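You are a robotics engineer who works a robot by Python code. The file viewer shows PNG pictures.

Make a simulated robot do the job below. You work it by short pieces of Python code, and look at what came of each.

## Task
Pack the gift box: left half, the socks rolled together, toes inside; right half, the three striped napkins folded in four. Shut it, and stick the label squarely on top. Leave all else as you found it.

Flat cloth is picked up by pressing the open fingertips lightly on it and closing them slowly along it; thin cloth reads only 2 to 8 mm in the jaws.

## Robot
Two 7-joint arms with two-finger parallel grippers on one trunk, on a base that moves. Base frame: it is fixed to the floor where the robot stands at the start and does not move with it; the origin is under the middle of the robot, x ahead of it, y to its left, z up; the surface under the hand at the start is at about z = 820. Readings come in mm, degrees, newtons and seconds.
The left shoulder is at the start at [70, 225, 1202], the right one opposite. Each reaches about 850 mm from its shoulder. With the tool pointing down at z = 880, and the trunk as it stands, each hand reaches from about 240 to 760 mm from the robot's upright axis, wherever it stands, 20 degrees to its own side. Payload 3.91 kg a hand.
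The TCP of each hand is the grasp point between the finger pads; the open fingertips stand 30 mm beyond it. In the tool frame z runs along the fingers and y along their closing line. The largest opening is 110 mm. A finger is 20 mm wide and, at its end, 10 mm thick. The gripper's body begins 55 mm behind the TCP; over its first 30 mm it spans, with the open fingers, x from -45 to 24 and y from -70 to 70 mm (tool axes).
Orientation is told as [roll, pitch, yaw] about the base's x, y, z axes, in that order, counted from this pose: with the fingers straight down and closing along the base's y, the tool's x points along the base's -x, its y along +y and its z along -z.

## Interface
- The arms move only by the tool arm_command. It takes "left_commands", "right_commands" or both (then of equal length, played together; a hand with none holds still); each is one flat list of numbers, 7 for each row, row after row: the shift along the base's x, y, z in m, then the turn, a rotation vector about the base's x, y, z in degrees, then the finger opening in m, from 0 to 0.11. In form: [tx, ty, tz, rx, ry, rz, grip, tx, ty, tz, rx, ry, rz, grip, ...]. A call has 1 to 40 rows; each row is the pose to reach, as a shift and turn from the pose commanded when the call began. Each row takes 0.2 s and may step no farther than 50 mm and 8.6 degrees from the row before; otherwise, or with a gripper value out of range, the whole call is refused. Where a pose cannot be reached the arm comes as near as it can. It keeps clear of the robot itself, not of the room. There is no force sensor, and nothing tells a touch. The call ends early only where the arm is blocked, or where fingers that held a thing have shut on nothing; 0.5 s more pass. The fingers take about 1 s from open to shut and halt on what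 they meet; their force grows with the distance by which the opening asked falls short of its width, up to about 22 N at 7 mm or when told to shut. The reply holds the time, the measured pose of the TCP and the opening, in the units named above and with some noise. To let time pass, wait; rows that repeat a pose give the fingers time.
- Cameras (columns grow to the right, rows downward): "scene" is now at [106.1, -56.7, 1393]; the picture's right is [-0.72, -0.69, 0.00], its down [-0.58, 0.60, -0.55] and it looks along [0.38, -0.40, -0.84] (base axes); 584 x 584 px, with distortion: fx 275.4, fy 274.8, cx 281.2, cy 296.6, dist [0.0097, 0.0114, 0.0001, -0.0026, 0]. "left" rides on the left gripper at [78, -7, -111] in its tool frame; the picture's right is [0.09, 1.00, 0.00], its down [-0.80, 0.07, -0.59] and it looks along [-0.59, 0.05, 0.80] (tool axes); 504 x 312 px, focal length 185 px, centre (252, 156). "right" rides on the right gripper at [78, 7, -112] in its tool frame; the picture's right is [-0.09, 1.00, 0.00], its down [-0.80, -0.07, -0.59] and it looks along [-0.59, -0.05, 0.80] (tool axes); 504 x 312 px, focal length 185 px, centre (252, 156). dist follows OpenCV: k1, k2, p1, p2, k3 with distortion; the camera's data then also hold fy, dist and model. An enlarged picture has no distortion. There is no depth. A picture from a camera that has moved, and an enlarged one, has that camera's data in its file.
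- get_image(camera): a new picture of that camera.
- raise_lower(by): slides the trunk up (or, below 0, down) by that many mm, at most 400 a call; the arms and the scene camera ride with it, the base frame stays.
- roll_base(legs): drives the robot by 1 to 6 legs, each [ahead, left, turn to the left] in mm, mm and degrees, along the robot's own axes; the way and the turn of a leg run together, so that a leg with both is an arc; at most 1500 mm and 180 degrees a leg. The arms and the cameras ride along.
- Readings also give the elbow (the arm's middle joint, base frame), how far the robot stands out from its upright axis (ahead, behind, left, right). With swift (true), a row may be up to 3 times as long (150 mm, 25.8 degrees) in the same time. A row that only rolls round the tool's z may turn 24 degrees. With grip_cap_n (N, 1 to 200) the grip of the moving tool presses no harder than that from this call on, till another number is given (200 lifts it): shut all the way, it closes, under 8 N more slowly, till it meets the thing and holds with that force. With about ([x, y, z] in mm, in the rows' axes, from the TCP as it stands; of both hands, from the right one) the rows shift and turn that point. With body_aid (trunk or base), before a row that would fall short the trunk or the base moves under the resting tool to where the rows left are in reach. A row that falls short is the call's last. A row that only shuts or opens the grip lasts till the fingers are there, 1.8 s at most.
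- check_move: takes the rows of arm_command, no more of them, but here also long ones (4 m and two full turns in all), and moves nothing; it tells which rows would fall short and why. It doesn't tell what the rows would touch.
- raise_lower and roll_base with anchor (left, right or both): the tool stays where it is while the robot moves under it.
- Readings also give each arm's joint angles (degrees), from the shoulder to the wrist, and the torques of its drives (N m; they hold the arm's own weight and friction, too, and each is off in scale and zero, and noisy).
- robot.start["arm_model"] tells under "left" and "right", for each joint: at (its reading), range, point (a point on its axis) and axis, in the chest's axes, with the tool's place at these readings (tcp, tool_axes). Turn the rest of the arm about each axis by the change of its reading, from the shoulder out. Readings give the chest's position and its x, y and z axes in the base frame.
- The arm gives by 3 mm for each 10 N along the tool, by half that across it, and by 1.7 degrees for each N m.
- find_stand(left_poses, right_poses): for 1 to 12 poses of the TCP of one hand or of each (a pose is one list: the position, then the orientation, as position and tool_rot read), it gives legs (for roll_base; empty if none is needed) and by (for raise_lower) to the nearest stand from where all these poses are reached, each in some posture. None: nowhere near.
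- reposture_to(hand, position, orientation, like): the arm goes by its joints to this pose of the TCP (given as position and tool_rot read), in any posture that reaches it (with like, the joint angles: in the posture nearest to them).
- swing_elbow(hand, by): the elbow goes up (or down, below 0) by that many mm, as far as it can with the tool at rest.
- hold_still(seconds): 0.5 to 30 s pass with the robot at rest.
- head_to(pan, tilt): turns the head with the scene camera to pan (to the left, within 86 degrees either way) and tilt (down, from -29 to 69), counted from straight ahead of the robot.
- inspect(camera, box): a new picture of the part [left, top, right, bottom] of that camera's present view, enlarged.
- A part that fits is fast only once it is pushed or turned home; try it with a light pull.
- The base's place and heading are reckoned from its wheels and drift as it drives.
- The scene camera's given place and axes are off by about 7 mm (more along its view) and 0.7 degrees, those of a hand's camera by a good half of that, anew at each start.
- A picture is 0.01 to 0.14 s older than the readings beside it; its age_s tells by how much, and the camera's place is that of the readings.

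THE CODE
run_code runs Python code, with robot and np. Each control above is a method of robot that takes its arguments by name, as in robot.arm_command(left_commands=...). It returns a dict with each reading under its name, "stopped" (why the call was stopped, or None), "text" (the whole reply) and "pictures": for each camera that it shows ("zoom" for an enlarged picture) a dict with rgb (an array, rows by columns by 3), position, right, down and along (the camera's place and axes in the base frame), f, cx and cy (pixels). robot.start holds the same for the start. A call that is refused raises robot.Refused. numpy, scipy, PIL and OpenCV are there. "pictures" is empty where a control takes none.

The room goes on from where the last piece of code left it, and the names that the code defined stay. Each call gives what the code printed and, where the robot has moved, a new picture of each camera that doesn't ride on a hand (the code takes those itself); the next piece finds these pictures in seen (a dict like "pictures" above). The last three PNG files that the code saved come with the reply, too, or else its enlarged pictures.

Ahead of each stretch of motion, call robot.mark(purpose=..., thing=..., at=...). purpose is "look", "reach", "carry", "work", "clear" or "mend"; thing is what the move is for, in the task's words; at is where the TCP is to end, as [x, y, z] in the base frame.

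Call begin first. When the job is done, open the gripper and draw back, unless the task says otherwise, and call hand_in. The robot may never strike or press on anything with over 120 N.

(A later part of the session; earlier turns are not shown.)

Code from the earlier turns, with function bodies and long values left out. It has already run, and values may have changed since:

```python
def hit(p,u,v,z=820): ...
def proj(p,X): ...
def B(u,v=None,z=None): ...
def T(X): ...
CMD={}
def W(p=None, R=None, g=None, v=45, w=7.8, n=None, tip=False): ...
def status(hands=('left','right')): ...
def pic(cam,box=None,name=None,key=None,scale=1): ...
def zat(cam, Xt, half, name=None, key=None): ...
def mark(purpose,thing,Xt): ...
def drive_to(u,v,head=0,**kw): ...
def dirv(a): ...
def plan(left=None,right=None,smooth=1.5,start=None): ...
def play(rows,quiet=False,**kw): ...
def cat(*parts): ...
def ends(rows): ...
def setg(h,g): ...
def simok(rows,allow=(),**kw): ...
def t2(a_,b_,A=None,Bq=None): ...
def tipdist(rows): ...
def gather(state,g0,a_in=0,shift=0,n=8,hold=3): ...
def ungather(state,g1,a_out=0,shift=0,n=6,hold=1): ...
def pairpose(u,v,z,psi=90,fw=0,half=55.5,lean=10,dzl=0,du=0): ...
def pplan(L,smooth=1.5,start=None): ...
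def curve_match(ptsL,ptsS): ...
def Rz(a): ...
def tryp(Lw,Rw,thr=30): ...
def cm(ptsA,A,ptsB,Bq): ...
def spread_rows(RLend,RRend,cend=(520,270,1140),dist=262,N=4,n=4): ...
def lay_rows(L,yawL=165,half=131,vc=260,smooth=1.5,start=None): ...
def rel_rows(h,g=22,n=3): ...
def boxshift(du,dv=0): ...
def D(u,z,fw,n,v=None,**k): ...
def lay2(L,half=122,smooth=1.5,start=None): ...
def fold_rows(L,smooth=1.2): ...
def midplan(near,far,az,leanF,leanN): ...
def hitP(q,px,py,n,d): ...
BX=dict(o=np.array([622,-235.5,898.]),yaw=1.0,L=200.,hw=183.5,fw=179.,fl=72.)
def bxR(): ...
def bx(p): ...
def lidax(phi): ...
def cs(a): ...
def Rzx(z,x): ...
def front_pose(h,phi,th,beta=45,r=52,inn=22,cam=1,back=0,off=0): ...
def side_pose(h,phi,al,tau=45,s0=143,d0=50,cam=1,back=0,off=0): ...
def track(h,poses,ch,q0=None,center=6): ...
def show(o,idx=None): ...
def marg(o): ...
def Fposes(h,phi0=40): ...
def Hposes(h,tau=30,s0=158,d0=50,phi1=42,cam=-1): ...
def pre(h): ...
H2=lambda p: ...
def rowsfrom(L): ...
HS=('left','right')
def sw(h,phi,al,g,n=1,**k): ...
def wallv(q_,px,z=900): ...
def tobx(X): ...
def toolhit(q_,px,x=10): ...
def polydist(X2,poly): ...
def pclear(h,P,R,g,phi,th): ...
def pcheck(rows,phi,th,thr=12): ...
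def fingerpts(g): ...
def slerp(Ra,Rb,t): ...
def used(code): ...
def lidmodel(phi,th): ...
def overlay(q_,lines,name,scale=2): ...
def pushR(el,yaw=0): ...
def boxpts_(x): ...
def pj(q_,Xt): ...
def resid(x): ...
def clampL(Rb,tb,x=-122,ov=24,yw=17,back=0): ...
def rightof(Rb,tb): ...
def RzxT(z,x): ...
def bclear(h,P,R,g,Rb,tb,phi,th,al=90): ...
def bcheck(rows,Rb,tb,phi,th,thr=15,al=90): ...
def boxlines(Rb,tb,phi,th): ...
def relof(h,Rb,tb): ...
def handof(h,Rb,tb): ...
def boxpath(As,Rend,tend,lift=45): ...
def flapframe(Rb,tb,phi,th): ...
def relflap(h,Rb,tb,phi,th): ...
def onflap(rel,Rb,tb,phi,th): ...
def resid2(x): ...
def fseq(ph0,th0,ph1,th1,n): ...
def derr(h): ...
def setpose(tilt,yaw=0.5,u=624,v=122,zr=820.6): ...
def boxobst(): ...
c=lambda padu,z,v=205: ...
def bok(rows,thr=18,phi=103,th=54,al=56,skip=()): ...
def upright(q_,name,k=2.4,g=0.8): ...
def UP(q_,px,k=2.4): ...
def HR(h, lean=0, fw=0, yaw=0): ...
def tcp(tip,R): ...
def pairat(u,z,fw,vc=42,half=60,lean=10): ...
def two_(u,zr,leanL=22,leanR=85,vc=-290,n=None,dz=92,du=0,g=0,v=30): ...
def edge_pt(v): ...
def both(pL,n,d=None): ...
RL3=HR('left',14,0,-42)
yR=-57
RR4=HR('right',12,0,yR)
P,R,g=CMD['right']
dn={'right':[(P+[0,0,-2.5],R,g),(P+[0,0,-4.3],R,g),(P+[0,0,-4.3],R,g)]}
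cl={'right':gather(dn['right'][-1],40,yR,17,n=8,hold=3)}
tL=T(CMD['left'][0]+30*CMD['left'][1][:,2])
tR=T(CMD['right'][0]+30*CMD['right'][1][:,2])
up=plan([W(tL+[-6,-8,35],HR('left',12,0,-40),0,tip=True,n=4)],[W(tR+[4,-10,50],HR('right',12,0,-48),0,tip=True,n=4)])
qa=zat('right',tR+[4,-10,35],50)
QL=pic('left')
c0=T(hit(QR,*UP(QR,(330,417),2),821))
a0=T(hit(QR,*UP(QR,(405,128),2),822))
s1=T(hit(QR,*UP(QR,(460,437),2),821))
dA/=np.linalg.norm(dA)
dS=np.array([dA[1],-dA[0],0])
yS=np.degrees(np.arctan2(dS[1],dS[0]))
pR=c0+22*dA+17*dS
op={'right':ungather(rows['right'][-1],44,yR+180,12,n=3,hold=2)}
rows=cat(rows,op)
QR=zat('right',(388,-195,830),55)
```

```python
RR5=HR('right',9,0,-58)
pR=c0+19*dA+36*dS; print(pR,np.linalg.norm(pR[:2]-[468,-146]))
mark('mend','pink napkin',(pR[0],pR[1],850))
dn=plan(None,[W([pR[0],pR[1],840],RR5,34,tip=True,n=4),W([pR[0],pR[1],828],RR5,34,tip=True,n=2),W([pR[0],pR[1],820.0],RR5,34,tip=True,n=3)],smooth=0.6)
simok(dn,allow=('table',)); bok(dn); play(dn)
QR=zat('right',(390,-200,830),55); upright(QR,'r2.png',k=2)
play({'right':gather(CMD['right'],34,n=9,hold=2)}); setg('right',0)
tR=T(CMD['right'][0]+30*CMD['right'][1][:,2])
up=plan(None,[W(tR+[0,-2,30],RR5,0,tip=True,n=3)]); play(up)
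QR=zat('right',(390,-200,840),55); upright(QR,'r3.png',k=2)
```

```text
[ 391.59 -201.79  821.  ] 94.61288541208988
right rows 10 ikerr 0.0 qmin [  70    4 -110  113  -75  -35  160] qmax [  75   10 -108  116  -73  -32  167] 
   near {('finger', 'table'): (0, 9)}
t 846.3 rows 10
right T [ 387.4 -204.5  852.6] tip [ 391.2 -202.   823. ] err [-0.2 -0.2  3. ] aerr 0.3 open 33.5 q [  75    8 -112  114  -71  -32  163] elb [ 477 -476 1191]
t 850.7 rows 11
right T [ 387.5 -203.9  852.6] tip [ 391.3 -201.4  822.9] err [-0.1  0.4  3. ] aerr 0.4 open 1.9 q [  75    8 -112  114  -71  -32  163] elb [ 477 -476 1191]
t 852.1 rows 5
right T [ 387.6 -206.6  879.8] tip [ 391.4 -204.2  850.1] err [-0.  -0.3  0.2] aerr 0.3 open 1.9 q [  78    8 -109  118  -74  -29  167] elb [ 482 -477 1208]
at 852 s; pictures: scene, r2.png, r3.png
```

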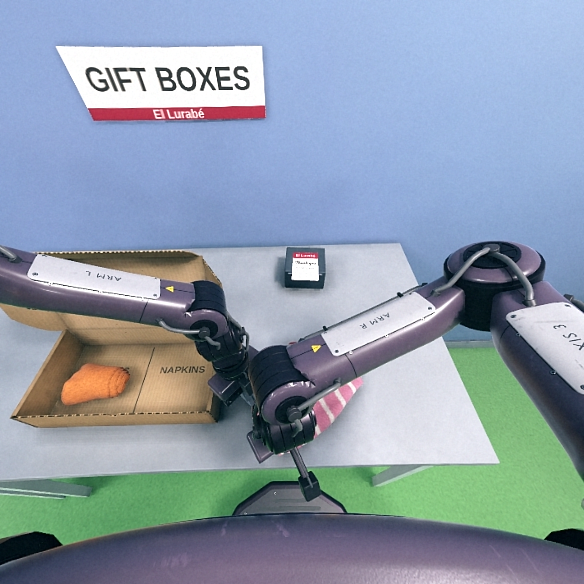

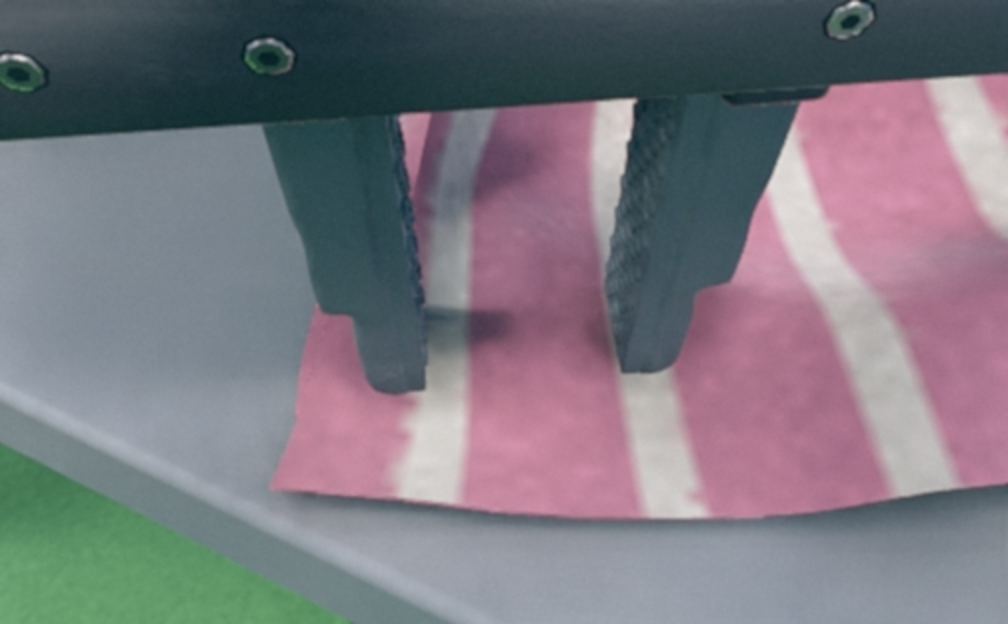

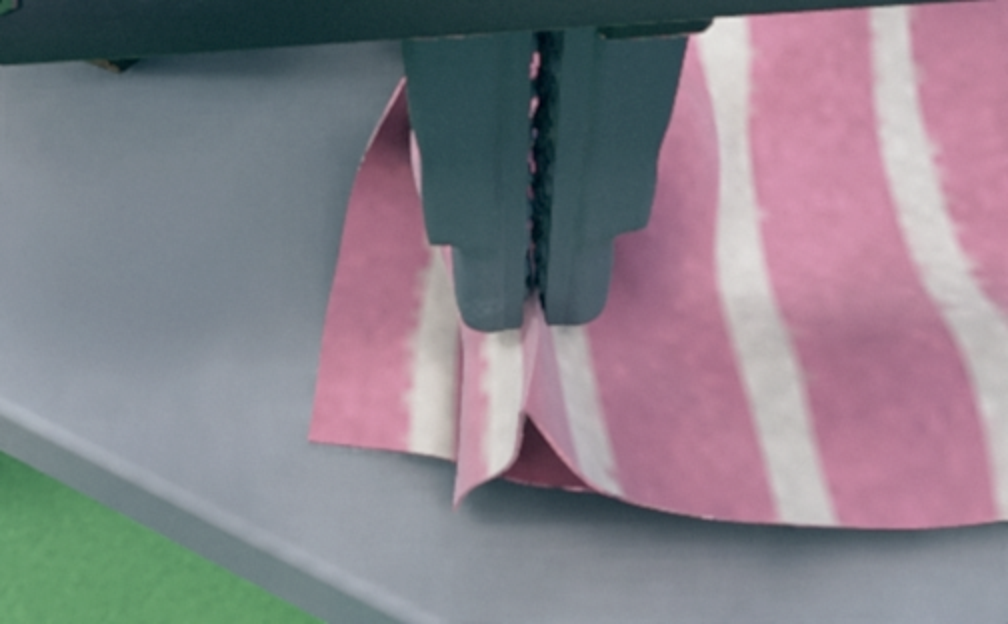

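```python
c0=T(hit(QR,*UP(QR,(310,440),2),821)); print(c0.round())
tR=T(CMD['right'][0]+30*CMD['right'][1][:,2])
pR=tR+27*dA; pR[2]=840; print(pR,np.linalg.norm(pR-[468,-146,840]))
RR6=HR('right',22,0,-58)
mark('mend','pink napkin',(pR[0]-10,pR[1]-5,868))
rows=plan(None,[W(pR,RR6,0,tip=True,n=4)])
op={'right':ungather(rows['right'][-1],36,0,0,n=3,hold=2)}
rows=cat(rows,op); simok(rows); bok(rows); play(rows)
QR=zat('right',(395,-200,830),55); upright(QR,'r2.png',k=2)
```

```text
[ 361. -176.  821.]
[ 416.27 -192.84  840.  ] 69.78809002938173
right rows 11 ikerr 0.0 qmin [  60    9 -110  118  -75  -55  151] qmax [  78   18 -100  118  -71  -31  166] 
   near {('finger', 'table'): (18, 5)}
t 855.0 rows 11
right T [ 406.9 -199.1  867.7] tip [ 416.3 -193.2  839.8] err [ 0.2 -0.3 -0.1] aerr 0.3 open 36.0 q [  77   10 -114  119  -65  -46  163] elb [ 478 -488 1200]
at 855 s; pictures: scene, r2.png
```

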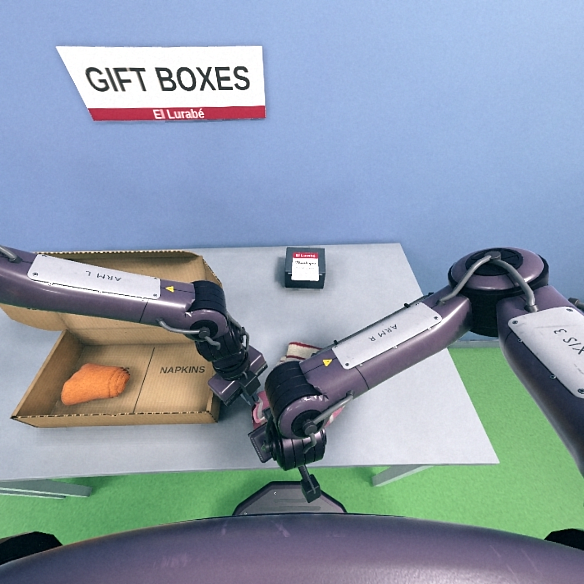

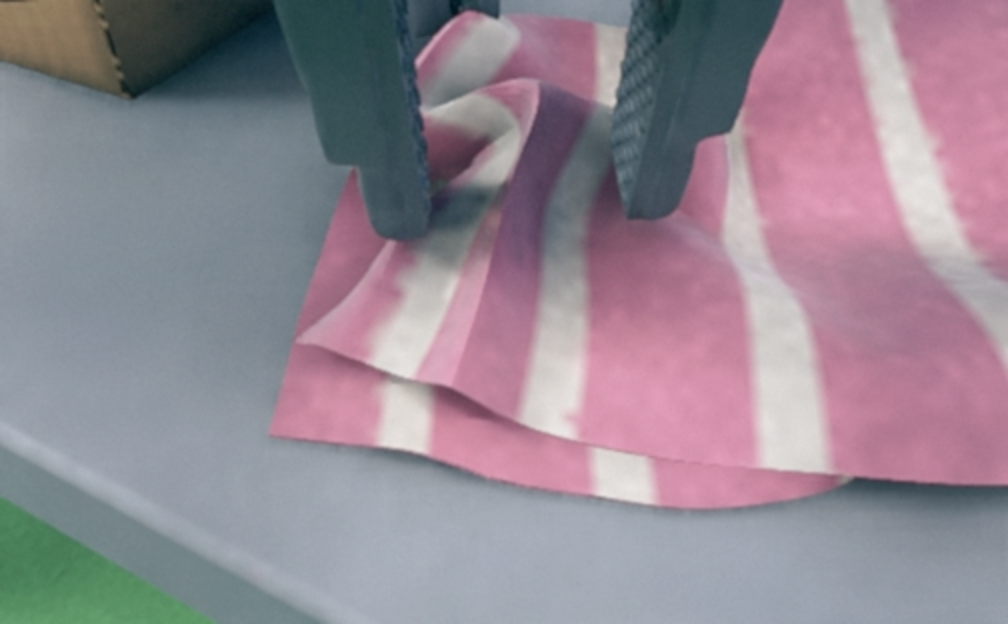

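```python
low=[T(hit(QR,*UP(QR,p,2),821)) for p in [(271,435),(405,450),(520,485),(625,502),(720,508)]]
top=[T(hit(QR,*UP(QR,p,2),z)) for p,z in [((298,342),826),((400,378),828),((550,432),824),((640,452),823),((760,470),823)]]
c0=low[0]; dS=dirv(-60); dA=dirv(30)
for p in low: print('low',round((p-c0)@dS),round((p-c0)@dA))
for p in top: print('top',round((p-c0)@dS),round((p-c0)@dA))
print(c0)
```

```text
low 0 0
low 22 -4
low 40 -12
low 56 -16
low 70 -18
top 3 15
top 22 4
top 46 -5
top 60 -9
top 77 -13
[ 361.74 -173.44  821.  ]
at 855 s; pictures: none, as the robot has not moved
```

```python
mark('mend','pink napkin',(378,-215,860))
g_r=CMD['right'][2]
keep={h:CMD[h] for h in HS}
drive_to(72,-140,0,anchor='both'); setg('left',0); setg('right',g_r)
status()
QR=zat('right',(395,-200,830),55); upright(QR,'r2.png',k=2)
```

```text
base [  69.9 -133.7    0. ] 0.6 None [490.0, 260.0, 350.0, 450.0]
left T [ 472.2 -141.8  868.9] tip [ 467.3 -147.2  839.8] err [0. 0. 0.] aerr 0.0 open 1.9 q [  92   13 -121   94  -50   11   38] elb [ 434  141 1276]
right T [ 405.8 -199.6  868.3] tip [ 415.4 -193.6  840.5] err [0. 0. 0.] aerr 0.0 open 36.0 q [  85   33 -123  126  -46  -42  138] elb [ 399 -511 1243]
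at 858 s; pictures: scene, r2.png
```

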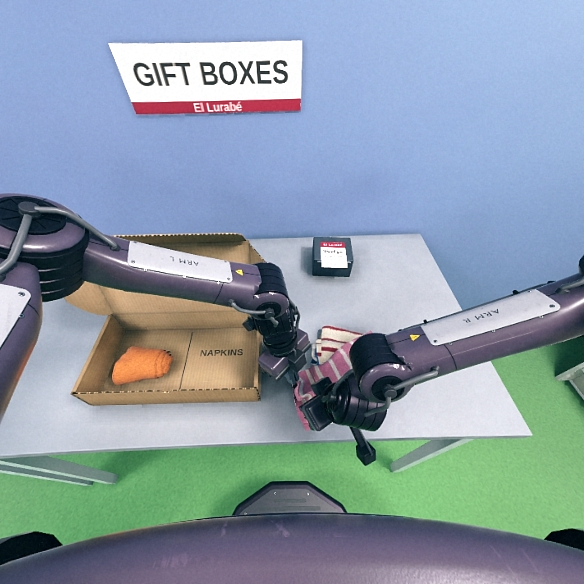

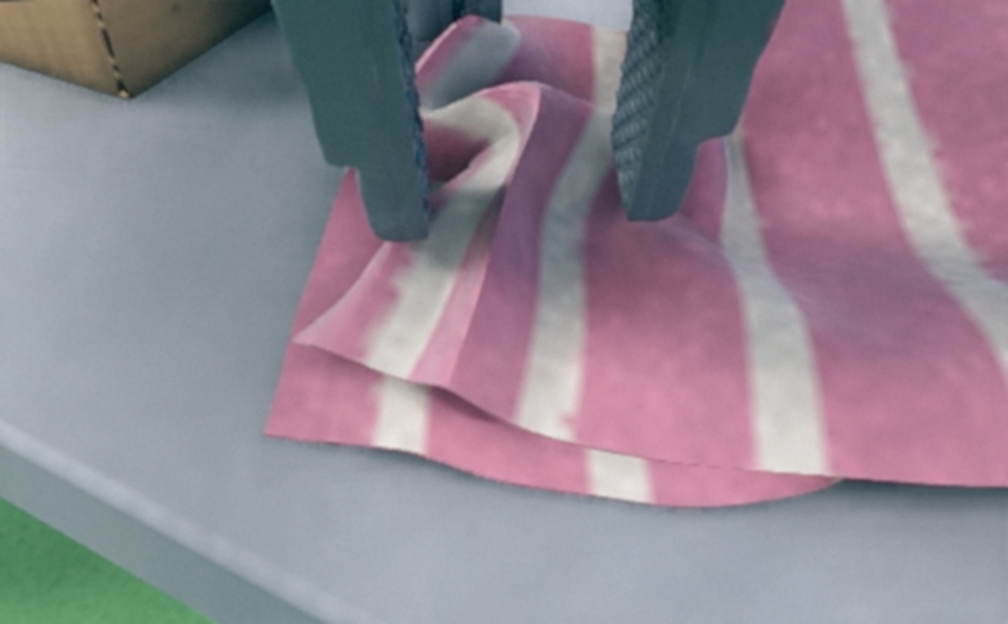

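```python
c0=T(hit(QR,*UP(QR,(266,435),2),821)); print(c0)
po=c0+13*dS+3*dA; pi_=c0+55*dS-11.5*dA; d=(pi_-po); yS=np.degrees(np.arctan2(d[1],d[0])); print(yS,np.linalg.norm(d))
pR=(po+pi_)/2+8.5*dirv(yS+90); RR7=HR('right',15,0,yS); print(pR)
tR=T(CMD['right'][0]+30*CMD['right'][1][:,2])
rows=plan(None,[W(tR+[-3,-1,14],None,36,tip=True,n=2),W([pR[0],pR[1],850],RR7,34,tip=True,n=4),W([pR[0],pR[1],834],RR7,34,tip=True,n=2)],smooth=0.8)
simok(rows); bok(rows); play(rows)
QR=zat('right',(pR[0],pR[1],828),45); upright(QR,'r2.png',k=2)
```

```text
[ 361.37 -172.88  821.  ]
-79.04662429763582 44.43253312607776
[ 383.04 -202.83  821.  ]
right rows 9 ikerr 0.6 qmin [  63   31 -118  123  -82  -46  134] qmax [ 81  38 -97 127 -48 -42 170] 
   near {('finger', 'table'): (13, 8)}
t 861.3 rows 9
right T [ 375.3 -203.3  863.7] tip [ 382.8 -201.9  834.7] err [-0.1  1.   0.7] aerr 0.1 open 36.0 q [  70   29 -107  124  -75  -44  172] elb [ 393 -489 1178]
at 861 s; pictures: scene, r2.png
```

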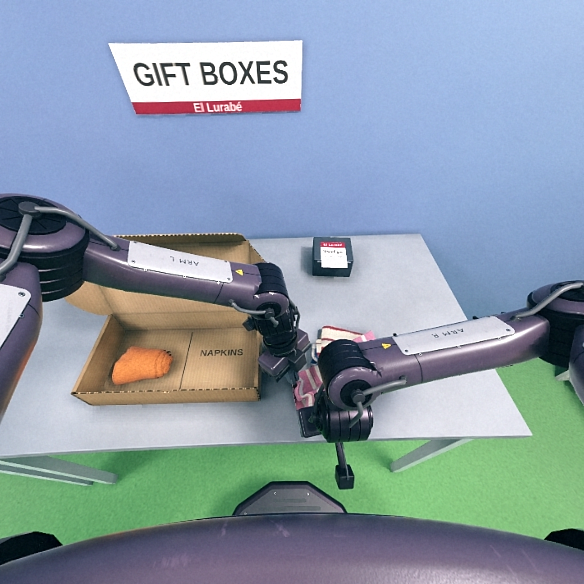

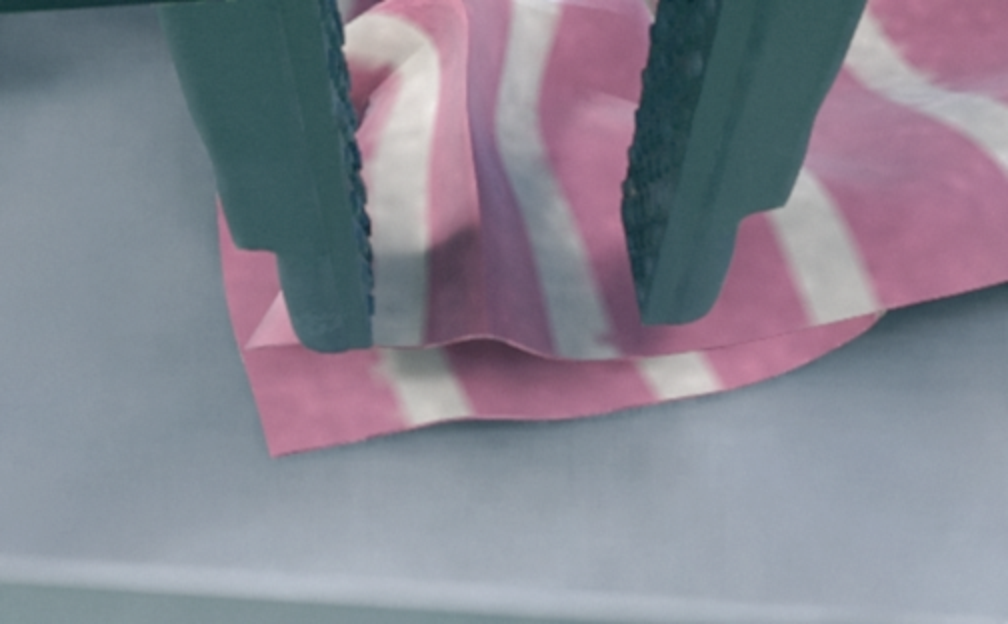

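```python
def toUP(q,X,k=2):
    u,v=proj(q,B(X))[0]; Hh,Ww=q['rgb'].shape[:2]; return np.round([(Ww-1-u)*k,(Hh-1-v)*k])
for p in [(335,352),(672,324)]:
    X=T(hit(QR,*UP(QR,p,2),832.5)); X2=X.copy(); X2[2]=821; print(X.round(1),toUP(QR,X),toUP(QR,X2))
for p in [(350,440),(350,348),(665,400),(655,356)]: print(p,T(hit(QR,*UP(QR,p,2),821.5)).round(1),T(hit(QR,*UP(QR,p,2),825)).round(1))
```

```text
[ 369.5 -181.2  832.5] [334. 352.] [342. 405.]
[ 378.2 -226.5  832.5] [671. 324.] [665. 378.]
(350, 440) [ 363.5 -183.4  821.5] [ 361.  -184.1  825. ]
(350, 348) [ 379.5 -180.3  821.5] [ 376.6 -181.2  825. ]
(665, 400) [ 373.9 -226.3  821.5] [ 371.2 -225.9  825. ]
(655, 356) [ 381.8 -225.   821.5] [ 378.8 -224.7  825. ]
at 861 s; pictures: none, as the robot has not moved
```

```python
dn=plan(None,[W([pR[0],pR[1],826],RR7,36,tip=True,n=1),W([pR[0],pR[1],820.6],RR7,36,tip=True,n=3)],smooth=0.5)
simok(dn,allow=('table',)); play(dn)
QR=zat('right',(pR[0],pR[1],828),45); upright(QR,'r2.png',k=2)
play({'right':gather(CMD['right'],36,n=9,hold=2)}); setg('right',0)
tR=T(CMD['right'][0]+30*CMD['right'][1][:,2])
up=plan(None,[W(tR+[0,-2,28],HR('right',15,0,-72),0,tip=True,n=3)]); play(up)
QR=zat('right',(pR[0],pR[1],838),50); upright(QR,'r3.png',k=2)
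```

```text
right rows 5 ikerr 0.0 qmin [  61   31 -105  121  -75  -49  164] qmax [  67   32 -100  123  -74  -46  168] 
   near {('finger', 'table'): (0, 4)}
t 862.5 rows 5
right T [ 375.8 -203.1  852.6] tip [ 383.5 -201.6  823.6] err [0.4 1.2 3. ] aerr 0.2 open 36.0 q [  68   29 -107  122  -72  -46  169] elb [ 390 -490 1172]
t 866.9 rows 11
right T [ 375.7 -202.6  852.5] tip [ 383.4 -201.   823.6] err [0.3 1.7 2.9] aerr 0.4 open 2.5 q [  68   30 -107  122  -72  -46  168] elb [ 389 -492 1171]
t 868.2 rows 5
right T [ 375.6 -206.8  877.8] tip [ 383.  -204.4  848.8] err [-0.   0.5  0.2] aerr 0.1 open 2.2 q [  71   32 -106  127  -74  -43  163] elb [ 389 -504 1187]
at 868 s; pictures: scene, r2.png, r3.png
```

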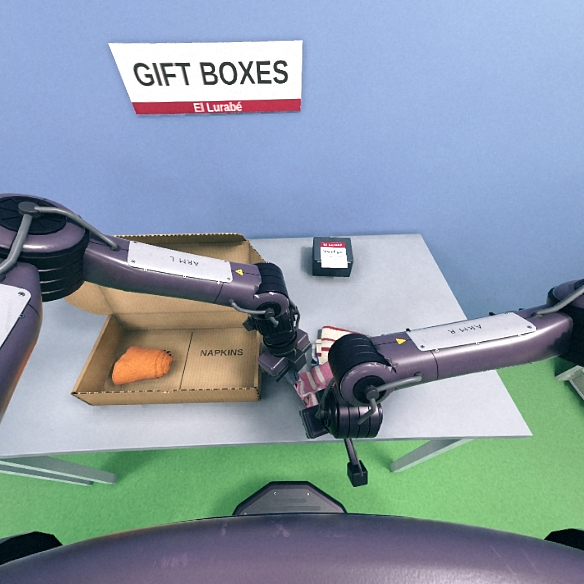

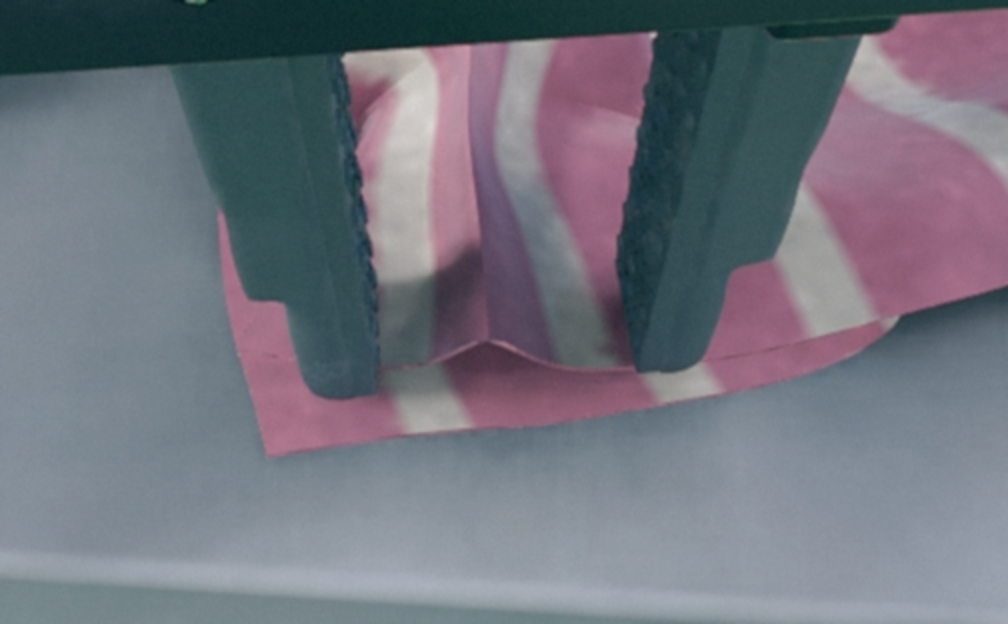

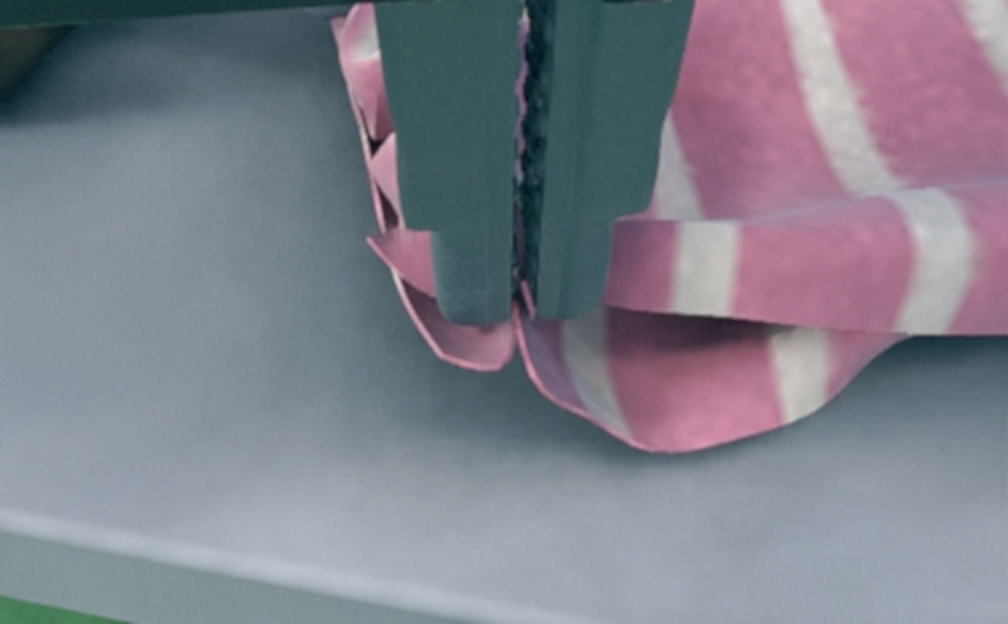

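```python
def pair2(u,v,z,psi,fw=0,dz=33,half=50,lL=10,lR=14,yo=0):
    d=dirv(psi); c=np.array([u,v,z],float)
    return W(c+half*d,HR('left',lL,fw,psi-90+yo),0,tip=True),W(c-half*d-[0,0,dz],HR('right',lR,fw,psi-90-yo),0,tip=True)
def pp(L,**kw):
    Lw=[];Rw=[]
    for n,(a,b) in L:
        a=dict(a);b=dict(b);a['n']=n;b['n']=n;Lw.append(a);Rw.append(b)
    return plan(Lw,Rw,**kw)
mark('mend','pink napkin',(490,-250,1190))
L=[(3,pair2(428,-185,890,40,dz=10,yo=10)),(4,pair2(445,-220,980,58,dz=22,yo=4)),(4,pair2(470,-245,1075,76,dz=30)),(4,pair2(490,-250,1165,90))]
rows=pp(L); print(tipdist(rows)); simok(rows); bok(rows,thr=15); play(rows)
QS=zat('scene',(490,-260,1000),190,'s1.png')
QL=pic('left'); upright(QL,'l1.png')
QR=pic('right'); upright(QR,'r1.png')
```

```text
[102, 101, 101, 100, 100, 100, 101, 102, 102, 102, 103, 104, 104, 104, 104, 105, 105]
left rows 17 ikerr 0.0 qmin [  90   10 -118   93  -67    8   38] qmax [ 131   14 -103  101  -54   39   93] 
   near {('body', 'wallR'): (23, 0)}
right rows 17 ikerr 0.0 qmin [  71   34 -113  117  -76  -42   67] qmax [ 132   61 -100  136  -69   33  160] 
   near {}
t 872.1 rows 17
left T [ 490.4 -195.2 1194.1] tip [ 490.3 -200.6 1164.6] err [ 0.4 -0.5 -0.4] aerr 0.3 open 1.9 q [ 128   12 -101   97  -70   37   92] elb [ 375  130 1458]
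right T [ 490.5 -306.2 1161.1] tip [ 490.5 -298.8 1132. ] err [ 0.5  1.1 -0. ] aerr 0.4 open 2.2 q [ 133   53 -113  118  -75   34   68] elb [ 288 -590 1404]
at 873 s; pictures: scene, s1.png, l1.png, r1.png
```

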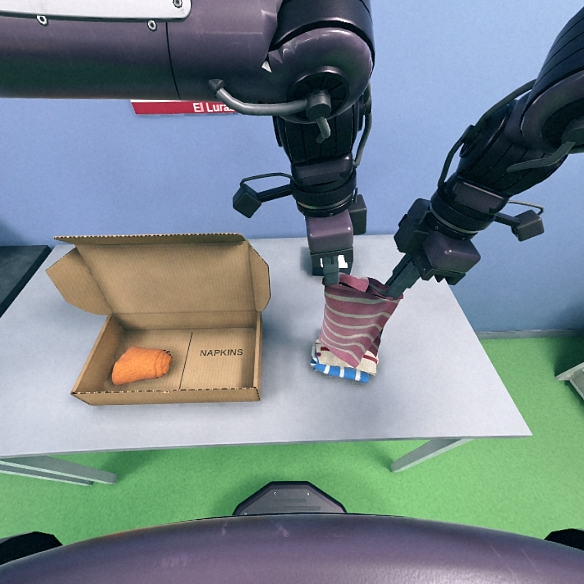

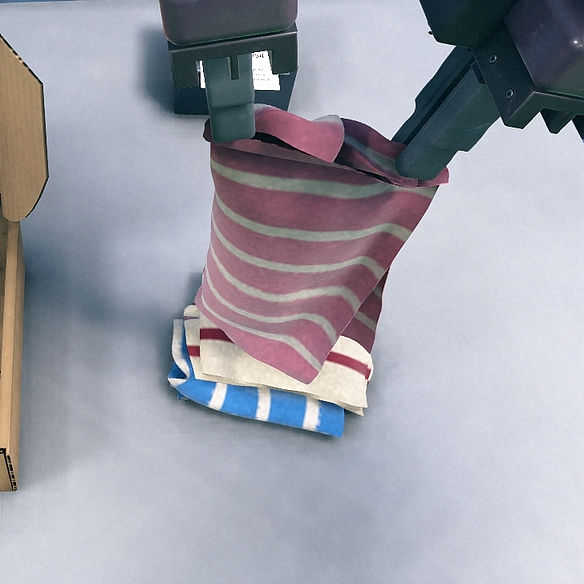

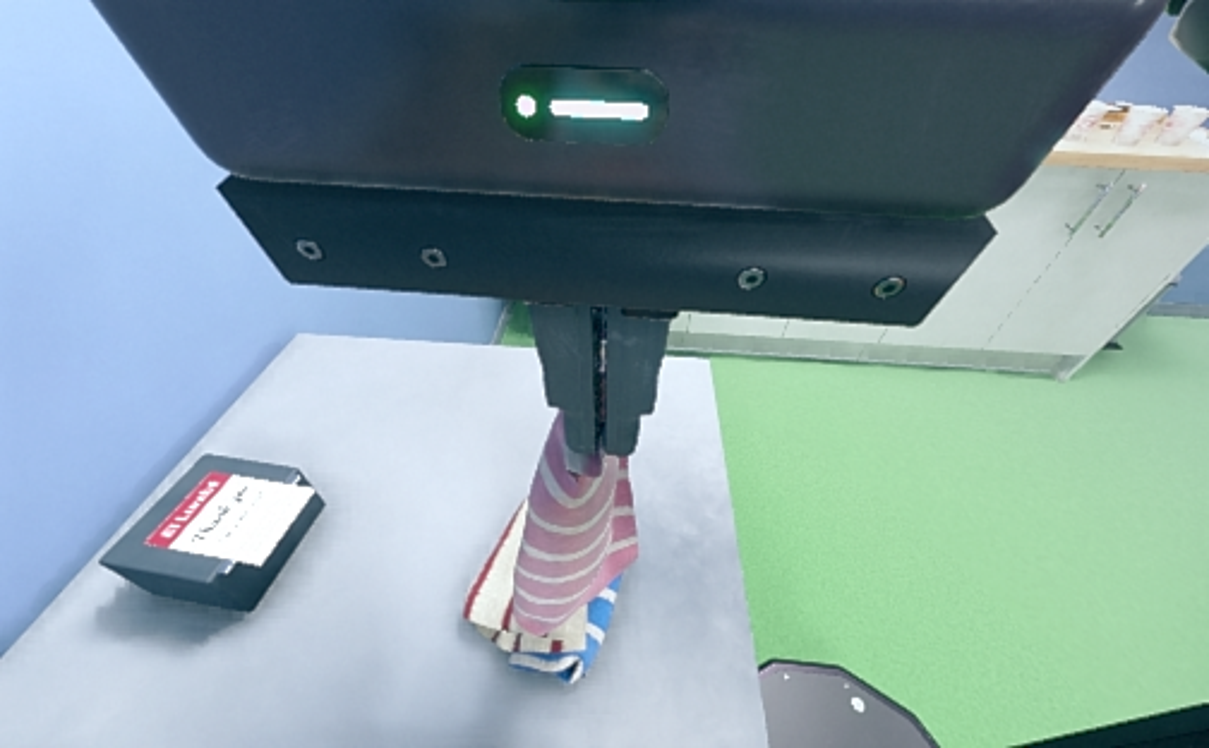

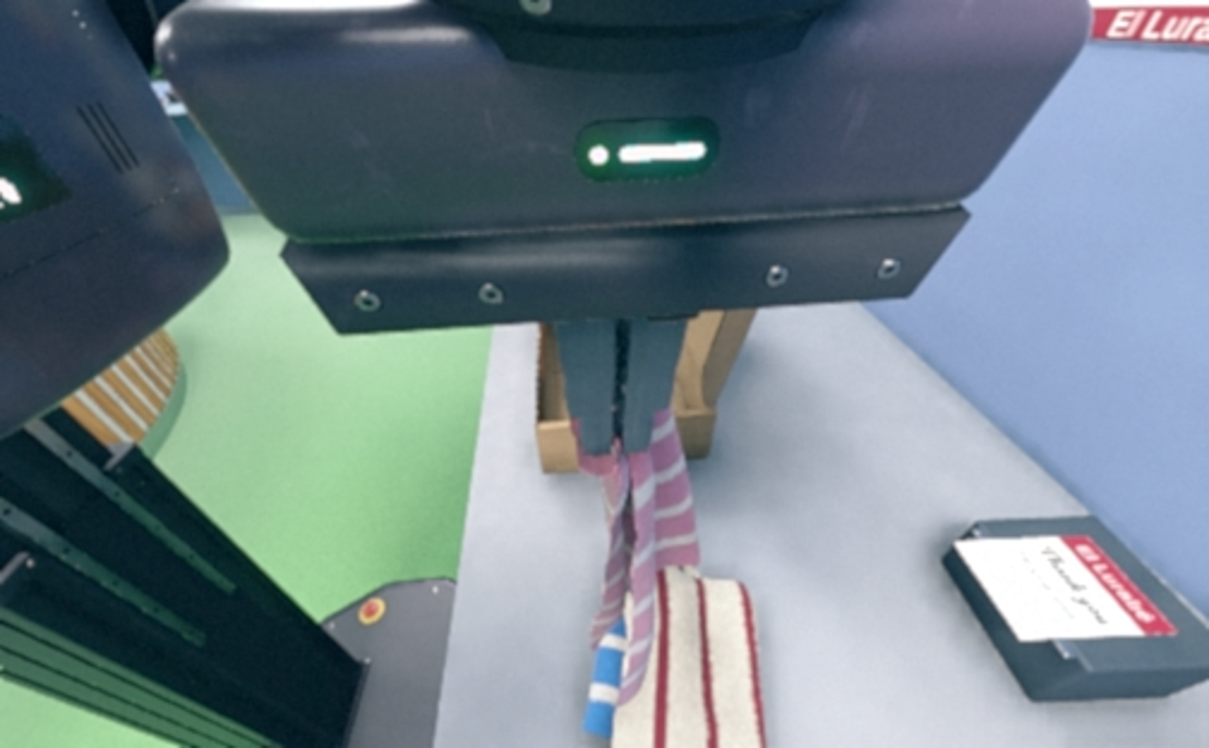

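```python
QS=zat('scene',(490,-265,930),110,'s1.png')
QL=zat('left',(490,-250,930),70); upright(QL,'l1.png',k=2)
QR=zat('right',(490,-280,930),70); upright(QR,'r1.png',k=2)
```

```text
at 876 s; pictures: s1.png, l1.png, r1.png
```

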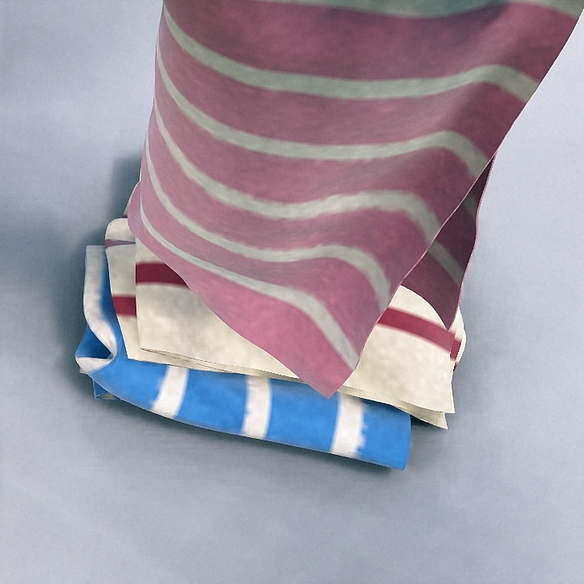

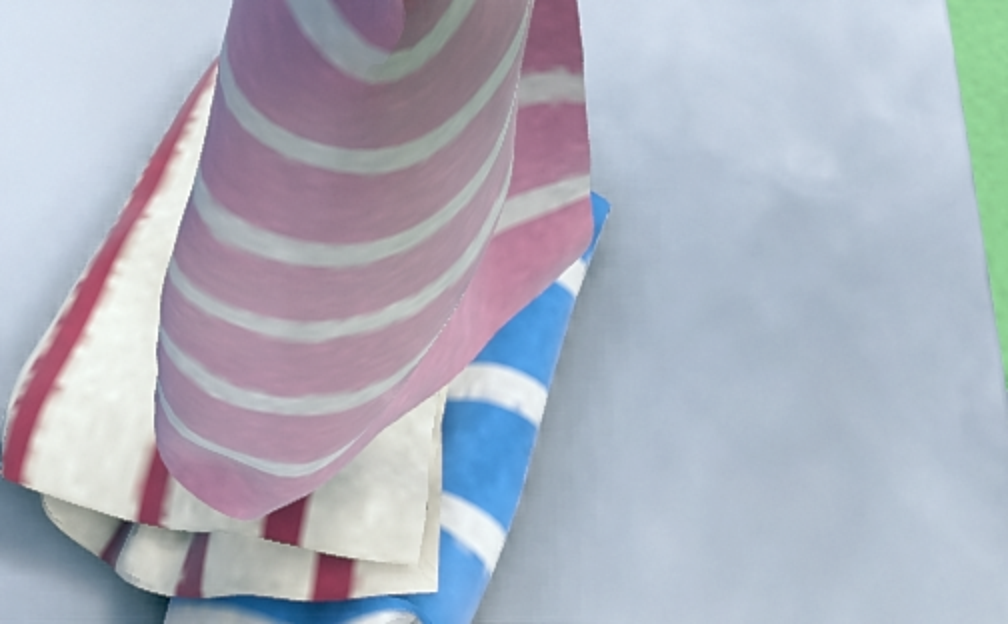

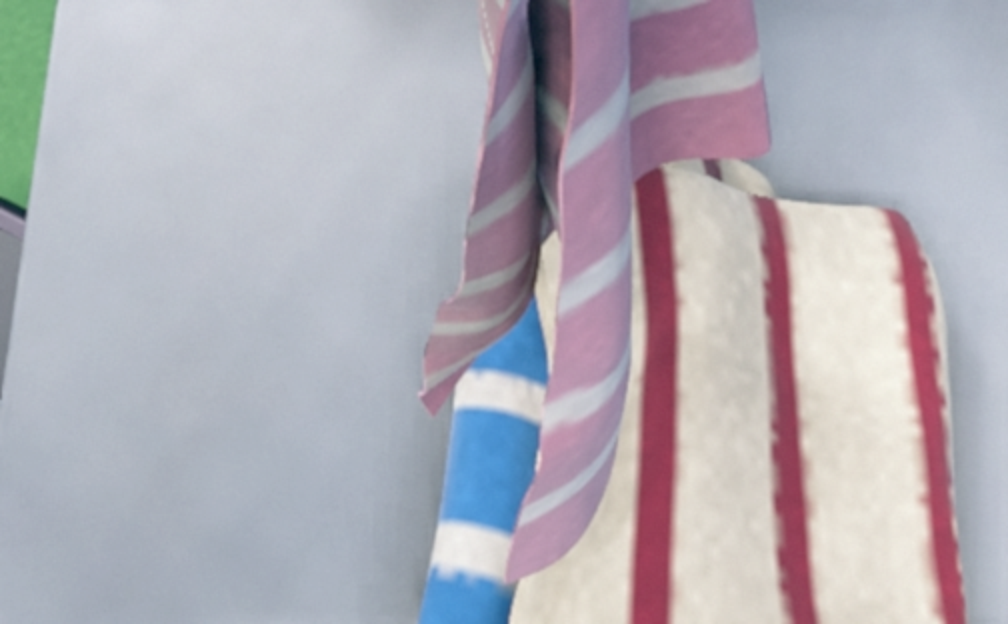

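```python
print('front corner',t2(UP(QR,(434,415),2),(328,397),QR,QS))
print('back corner',t2(UP(QR,(505,582),2),(449,330),QR,QS))
print('fold bottom',t2(UP(QL,(250,519),2),(130,232),QL,QS))
print('loop back',t2(UP(QL,(160,450),2),UP(QR,(769,150),2),QL,QR))
print('front corner L',t2(UP(QL,(590,245),2),(328,397),QL,QS))
print(BX['o'])
```

```text
front corner (array([ 471.3, -283.8,  881.6]), [1.1, 1.1])
back corner (array([ 484.4, -326.7,  911.6]), [1.0, 1.0])
fold bottom (array([ 543.9, -214.4,  885.7]), [1.5, 1.5])
loop back (array([ 569. , -228.1,  886.8]), [0.8, 0.8])
front corner L (array([ 469.2, -284.9,  886.6]), [2.0, 2.0])
[623.94 128.95 901.  ]
at 876 s; pictures: none, as the robot has not moved
```

```python
mark('mend','pink napkin',(490,-500,1190))
drive_to(70,-392,0); setg('left',0); setg('right',0); status()
vc=-503
L=[(4,pair2(425,vc,1140,90,dz=25,half=53)),(3,pair2(415,vc,1105,90,dz=25,half=53)),(3,pair2(440,vc,1085,90,dz=25,half=53)),(4,pair2(520,vc,1060,90,dz=25,half=53,fw=5)),(4,pair2(610,vc,1015,90,dz=25,half=53,fw=12))]
rows=pp(L); print(tipdist(rows)); simok(rows)
```

```text
base [  71.9 -397.3    0. ] -0.5 None [480.0, 260.0, 320.0, 530.0]
left T [ 487.8 -461.3 1194.4] tip [ 487.7 -466.6 1164.9] err [0. 0. 0.] aerr 0.0 open 1.9 q [ 128   11 -101   97  -70   37   92] elb [ 376 -134 1458]
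right T [ 487.  -572.  1161.2] tip [ 487.  -564.5 1132.1] err [0. 0. 0.] aerr 0.0 open 2.2 q [ 133   53 -113  118  -75   34   68] elb [ 283 -852 1403]
[104, 105, 106, 108, 109, 109, 109, 109, 109, 109, 109, 109, 109, 109, 109, 109, 109, 109, 109, 109]
left rows 20 ikerr 0.0 qmin [ 110    8 -114   85  -67   12   80] qmax [ 131   16 -101  116  -58   38  108] 
   near {}
right rows 20 ikerr 0.0 qmin [ 103   46 -114  100  -74    6   53] qmax [ 135   61 -109  135  -60   34   76] 
   near {}
at 879 s; pictures: scene
```

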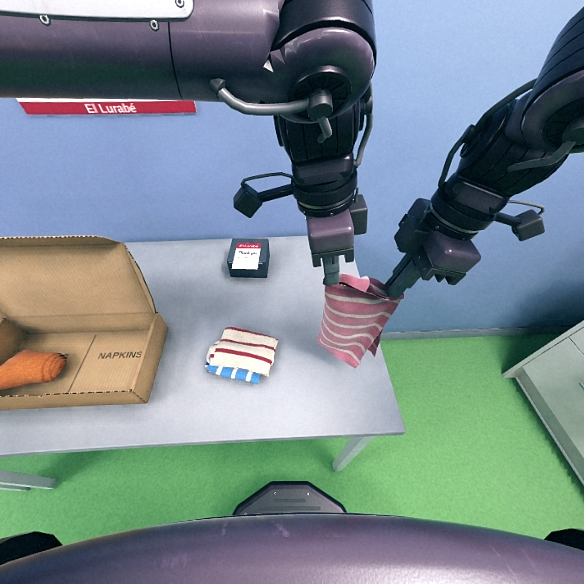

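```python
vc=-500
def p3(u,z,fw=0,**k): return pair2(u,vc,z,90,dz=33,half=52,fw=fw,**k)
L=[(4,p3(420,1142)),(3,p3(408,1110)),(2,p3(432,1090)),(4,p3(520,1070,3)),(4,p3(610,1038,8)),(3,p3(668,1005,12))]
rows=pp(L); simok(rows); 
mark('mend','pink napkin',(668,-500,1020))
play(rows)
QS=zat('scene',(570,-500,880),150,'s1.png')
QL=pic('left'); upright(QL,'l1.png')
QR=pic('right'); upright(QR,'r1.png')
```

```text
left rows 22 ikerr 0.0 qmin [ 105    4 -115   69  -67   15   69] qmax [ 131   17 -101  117  -59   38  108] 
   near {}
right rows 22 ikerr 0.0 qmin [  99   38 -114   84  -74    9   47] qmax [ 134   61 -109  136  -59   34   78] 
   near {}
t 886.1 rows 22
left T [ 661.1 -442.8 1033.1] tip [ 667.  -448.1 1004.2] err [-0.8  0.  -0.8] aerr 0.4 open 1.9 q [ 110    3 -120   72  -54   19   74] elb [ 425 -177 1369]
right T [ 661.  -556.5 1000.7] tip [ 667.1 -549.1  972.3] err [-0.9  2.8  0.2] aerr 0.4 open 2.2 q [ 109   35 -124   88  -49   15   55] elb [ 380 -783 1348]
at 886 s; pictures: scene, s1.png, l1.png, r1.png
```

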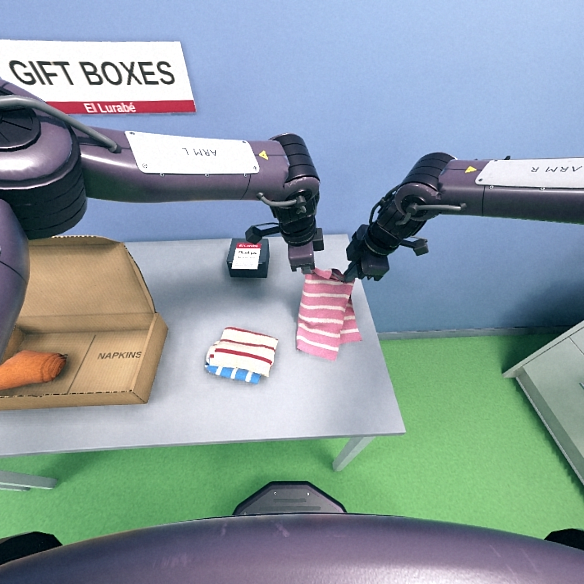

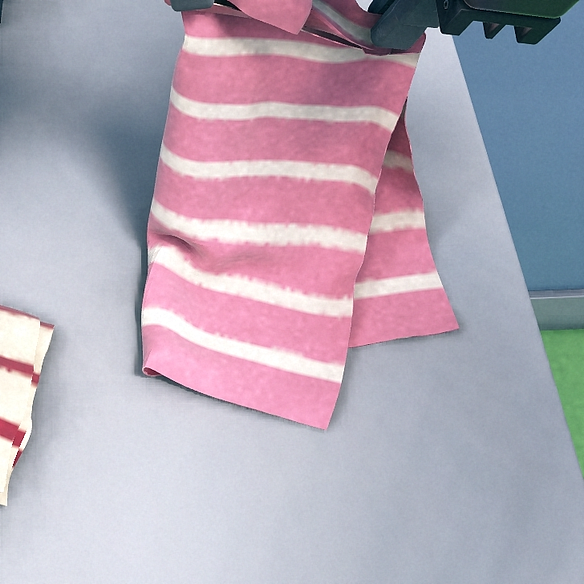

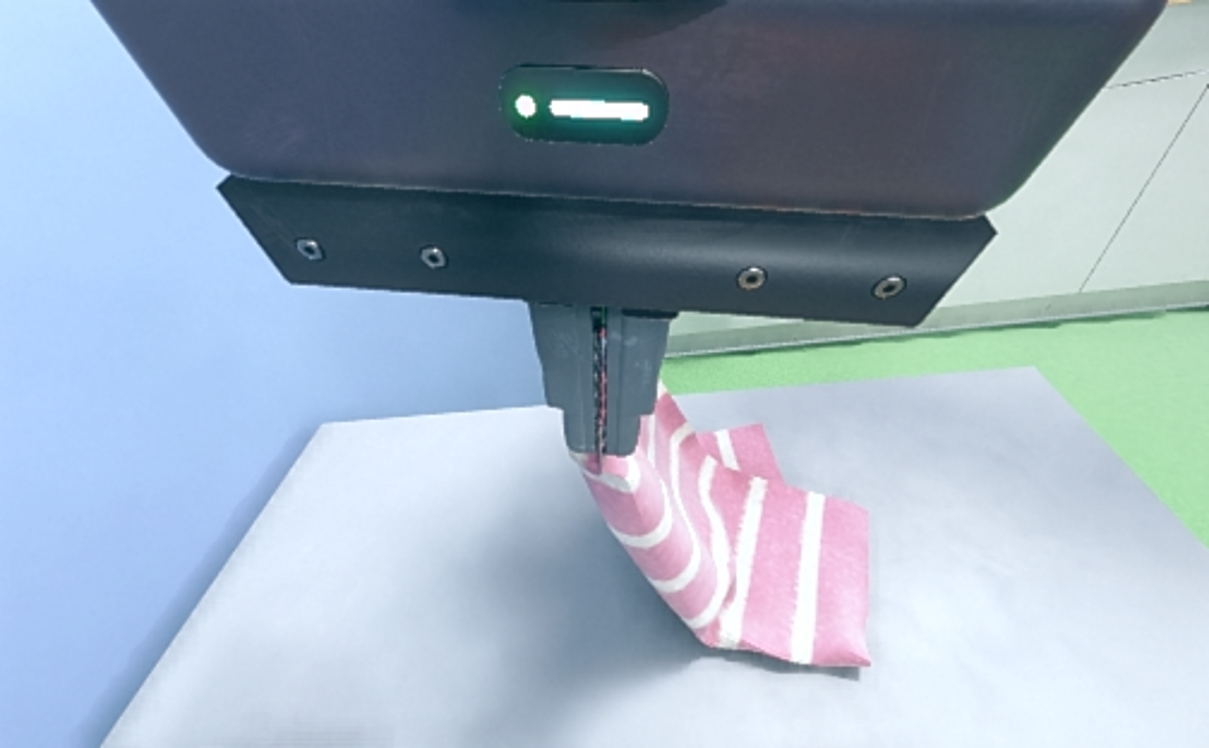

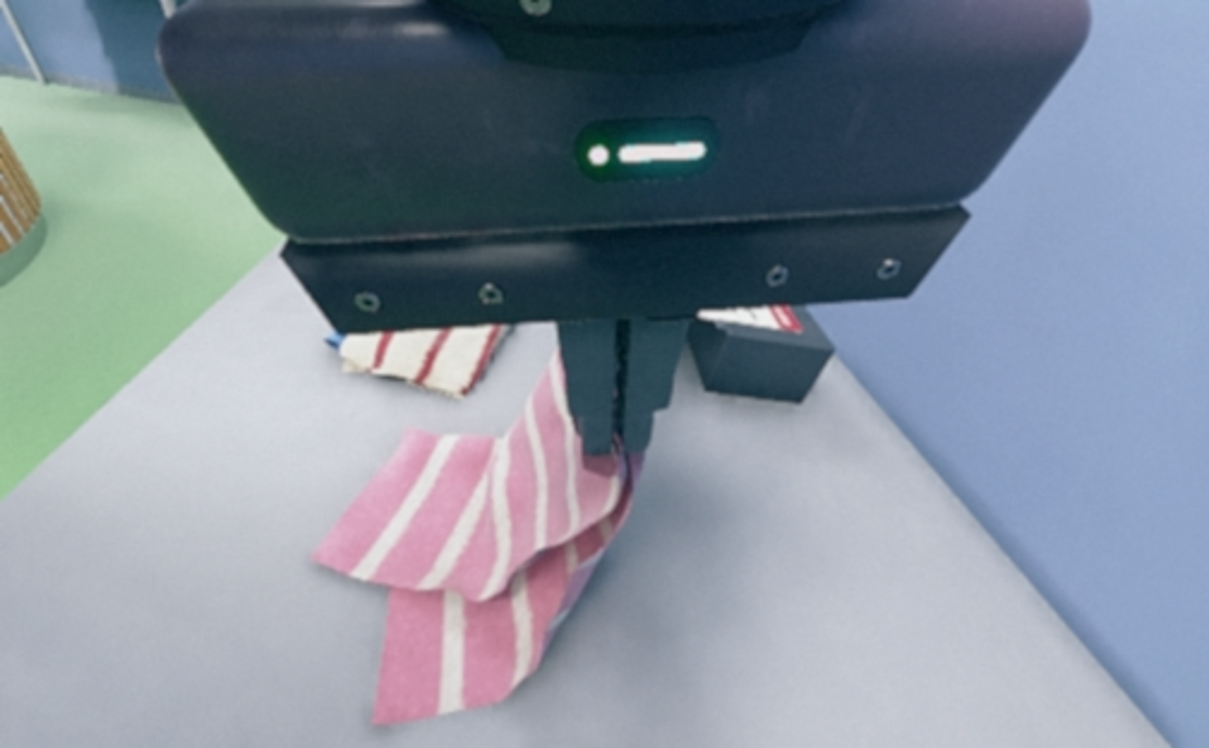

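```python
for p in [(143,372),(328,430),(458,330)]: print(T(hit(QS,*p,821)).round())
mark('clear','pink napkin',(700,-500,960))
L=[(3,p3(705,950,14)),(4,pair2(735,vc,885,90,dz=15,half=52,fw=16))]
r1=pp(L); e=ends(r1)
r2={h:ungather(e[h],30,0,0,n=3,hold=1) for h in HS}
a,b=pair2(725,vc,950,90,dz=5,half=56,fw=10); a['g']=b['g']=30
r3=pp([(3,(a,b))],start=ends(r2))
rows=cat(r1,r2,r3); simok(rows); play(rows)
QS=zat('scene',(600,-500,840),170,'s1.png')
QS2=zat('scene',(545,-290,840),110,'s2.png')
```

```text
[ 558. -424.  821.]
[ 521. -520.  821.]
[ 580. -600.  821.]
left rows 18 ikerr 0.0 qmin [  82   -8 -118   32  -68    2   42] qmax [ 107    2 -101   69  -55   18   72] 
   near {}
right rows 18 ikerr 0.0 qmin [  81   27 -120   58  -66    4   30] qmax [105  36 -98  85 -50  14  51] 
   near {}
t 892.2 rows 18
left T [ 720.  -434.4  979.3] tip [ 725.2 -439.6  950.2] err [0.1 4.4 0.2] aerr 0.3 open 29.8 q [  97   -6 -121   45  -56   24   60] elb [ 435 -220 1303]
right T [ 718.7 -560.7  975.3] tip [ 723.8 -553.4  946.6] err [-1.2  2.5  1.6] aerr 0.1 open 30.4 q [ 100   26 -121   66  -51   22   46] elb [ 411 -737 1317]
at 892 s; pictures: scene, s1.png, s2.png
```

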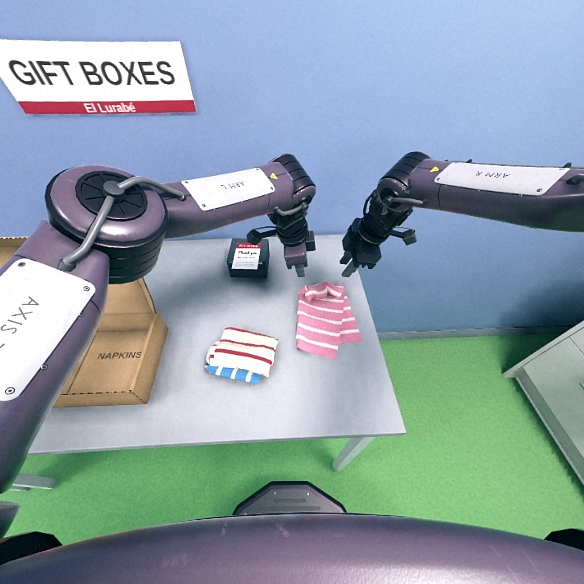

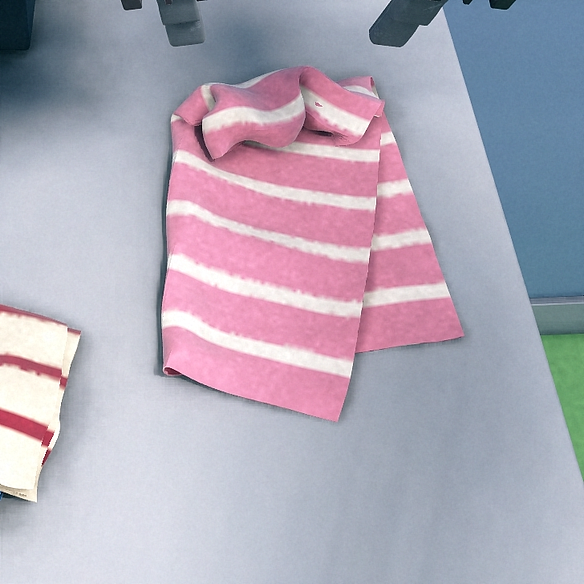

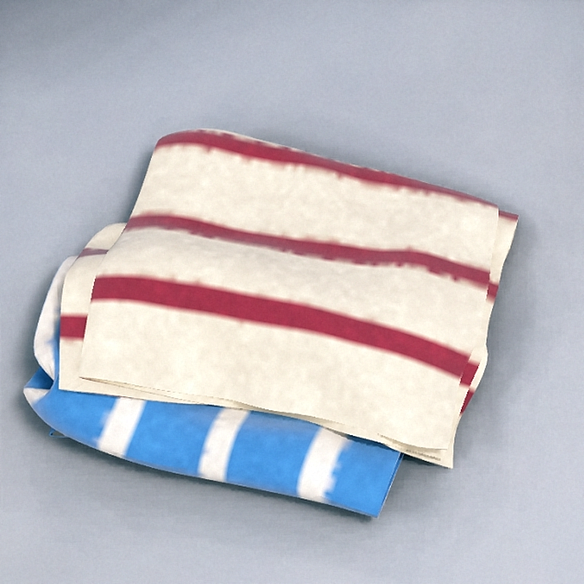

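```python
for p,z in [((160,140),838),((215,131),838),((330,160),836),((497,205),832),((518,215),824),((80,379),858),((60,389),850),((448,449),840),((453,467),830)]: print(p,T(hit(QS2,*p,z)).round())
QL=pic('left'); upright(QL,'l1.png')
```

```text
(160, 140) [ 616. -232.  838.]
(215, 131) [ 620. -254.  838.]
(330, 160) [ 606. -301.  836.]
(497, 205) [ 586. -368.  832.]
(518, 215) [ 586. -376.  824.]
(80, 379) [ 503. -220.  858.]
(60, 389) [ 503. -211.  850.]
(448, 449) [ 482. -350.  840.]
(453, 467) [ 480. -352.  830.]
at 892 s; pictures: l1.png
```

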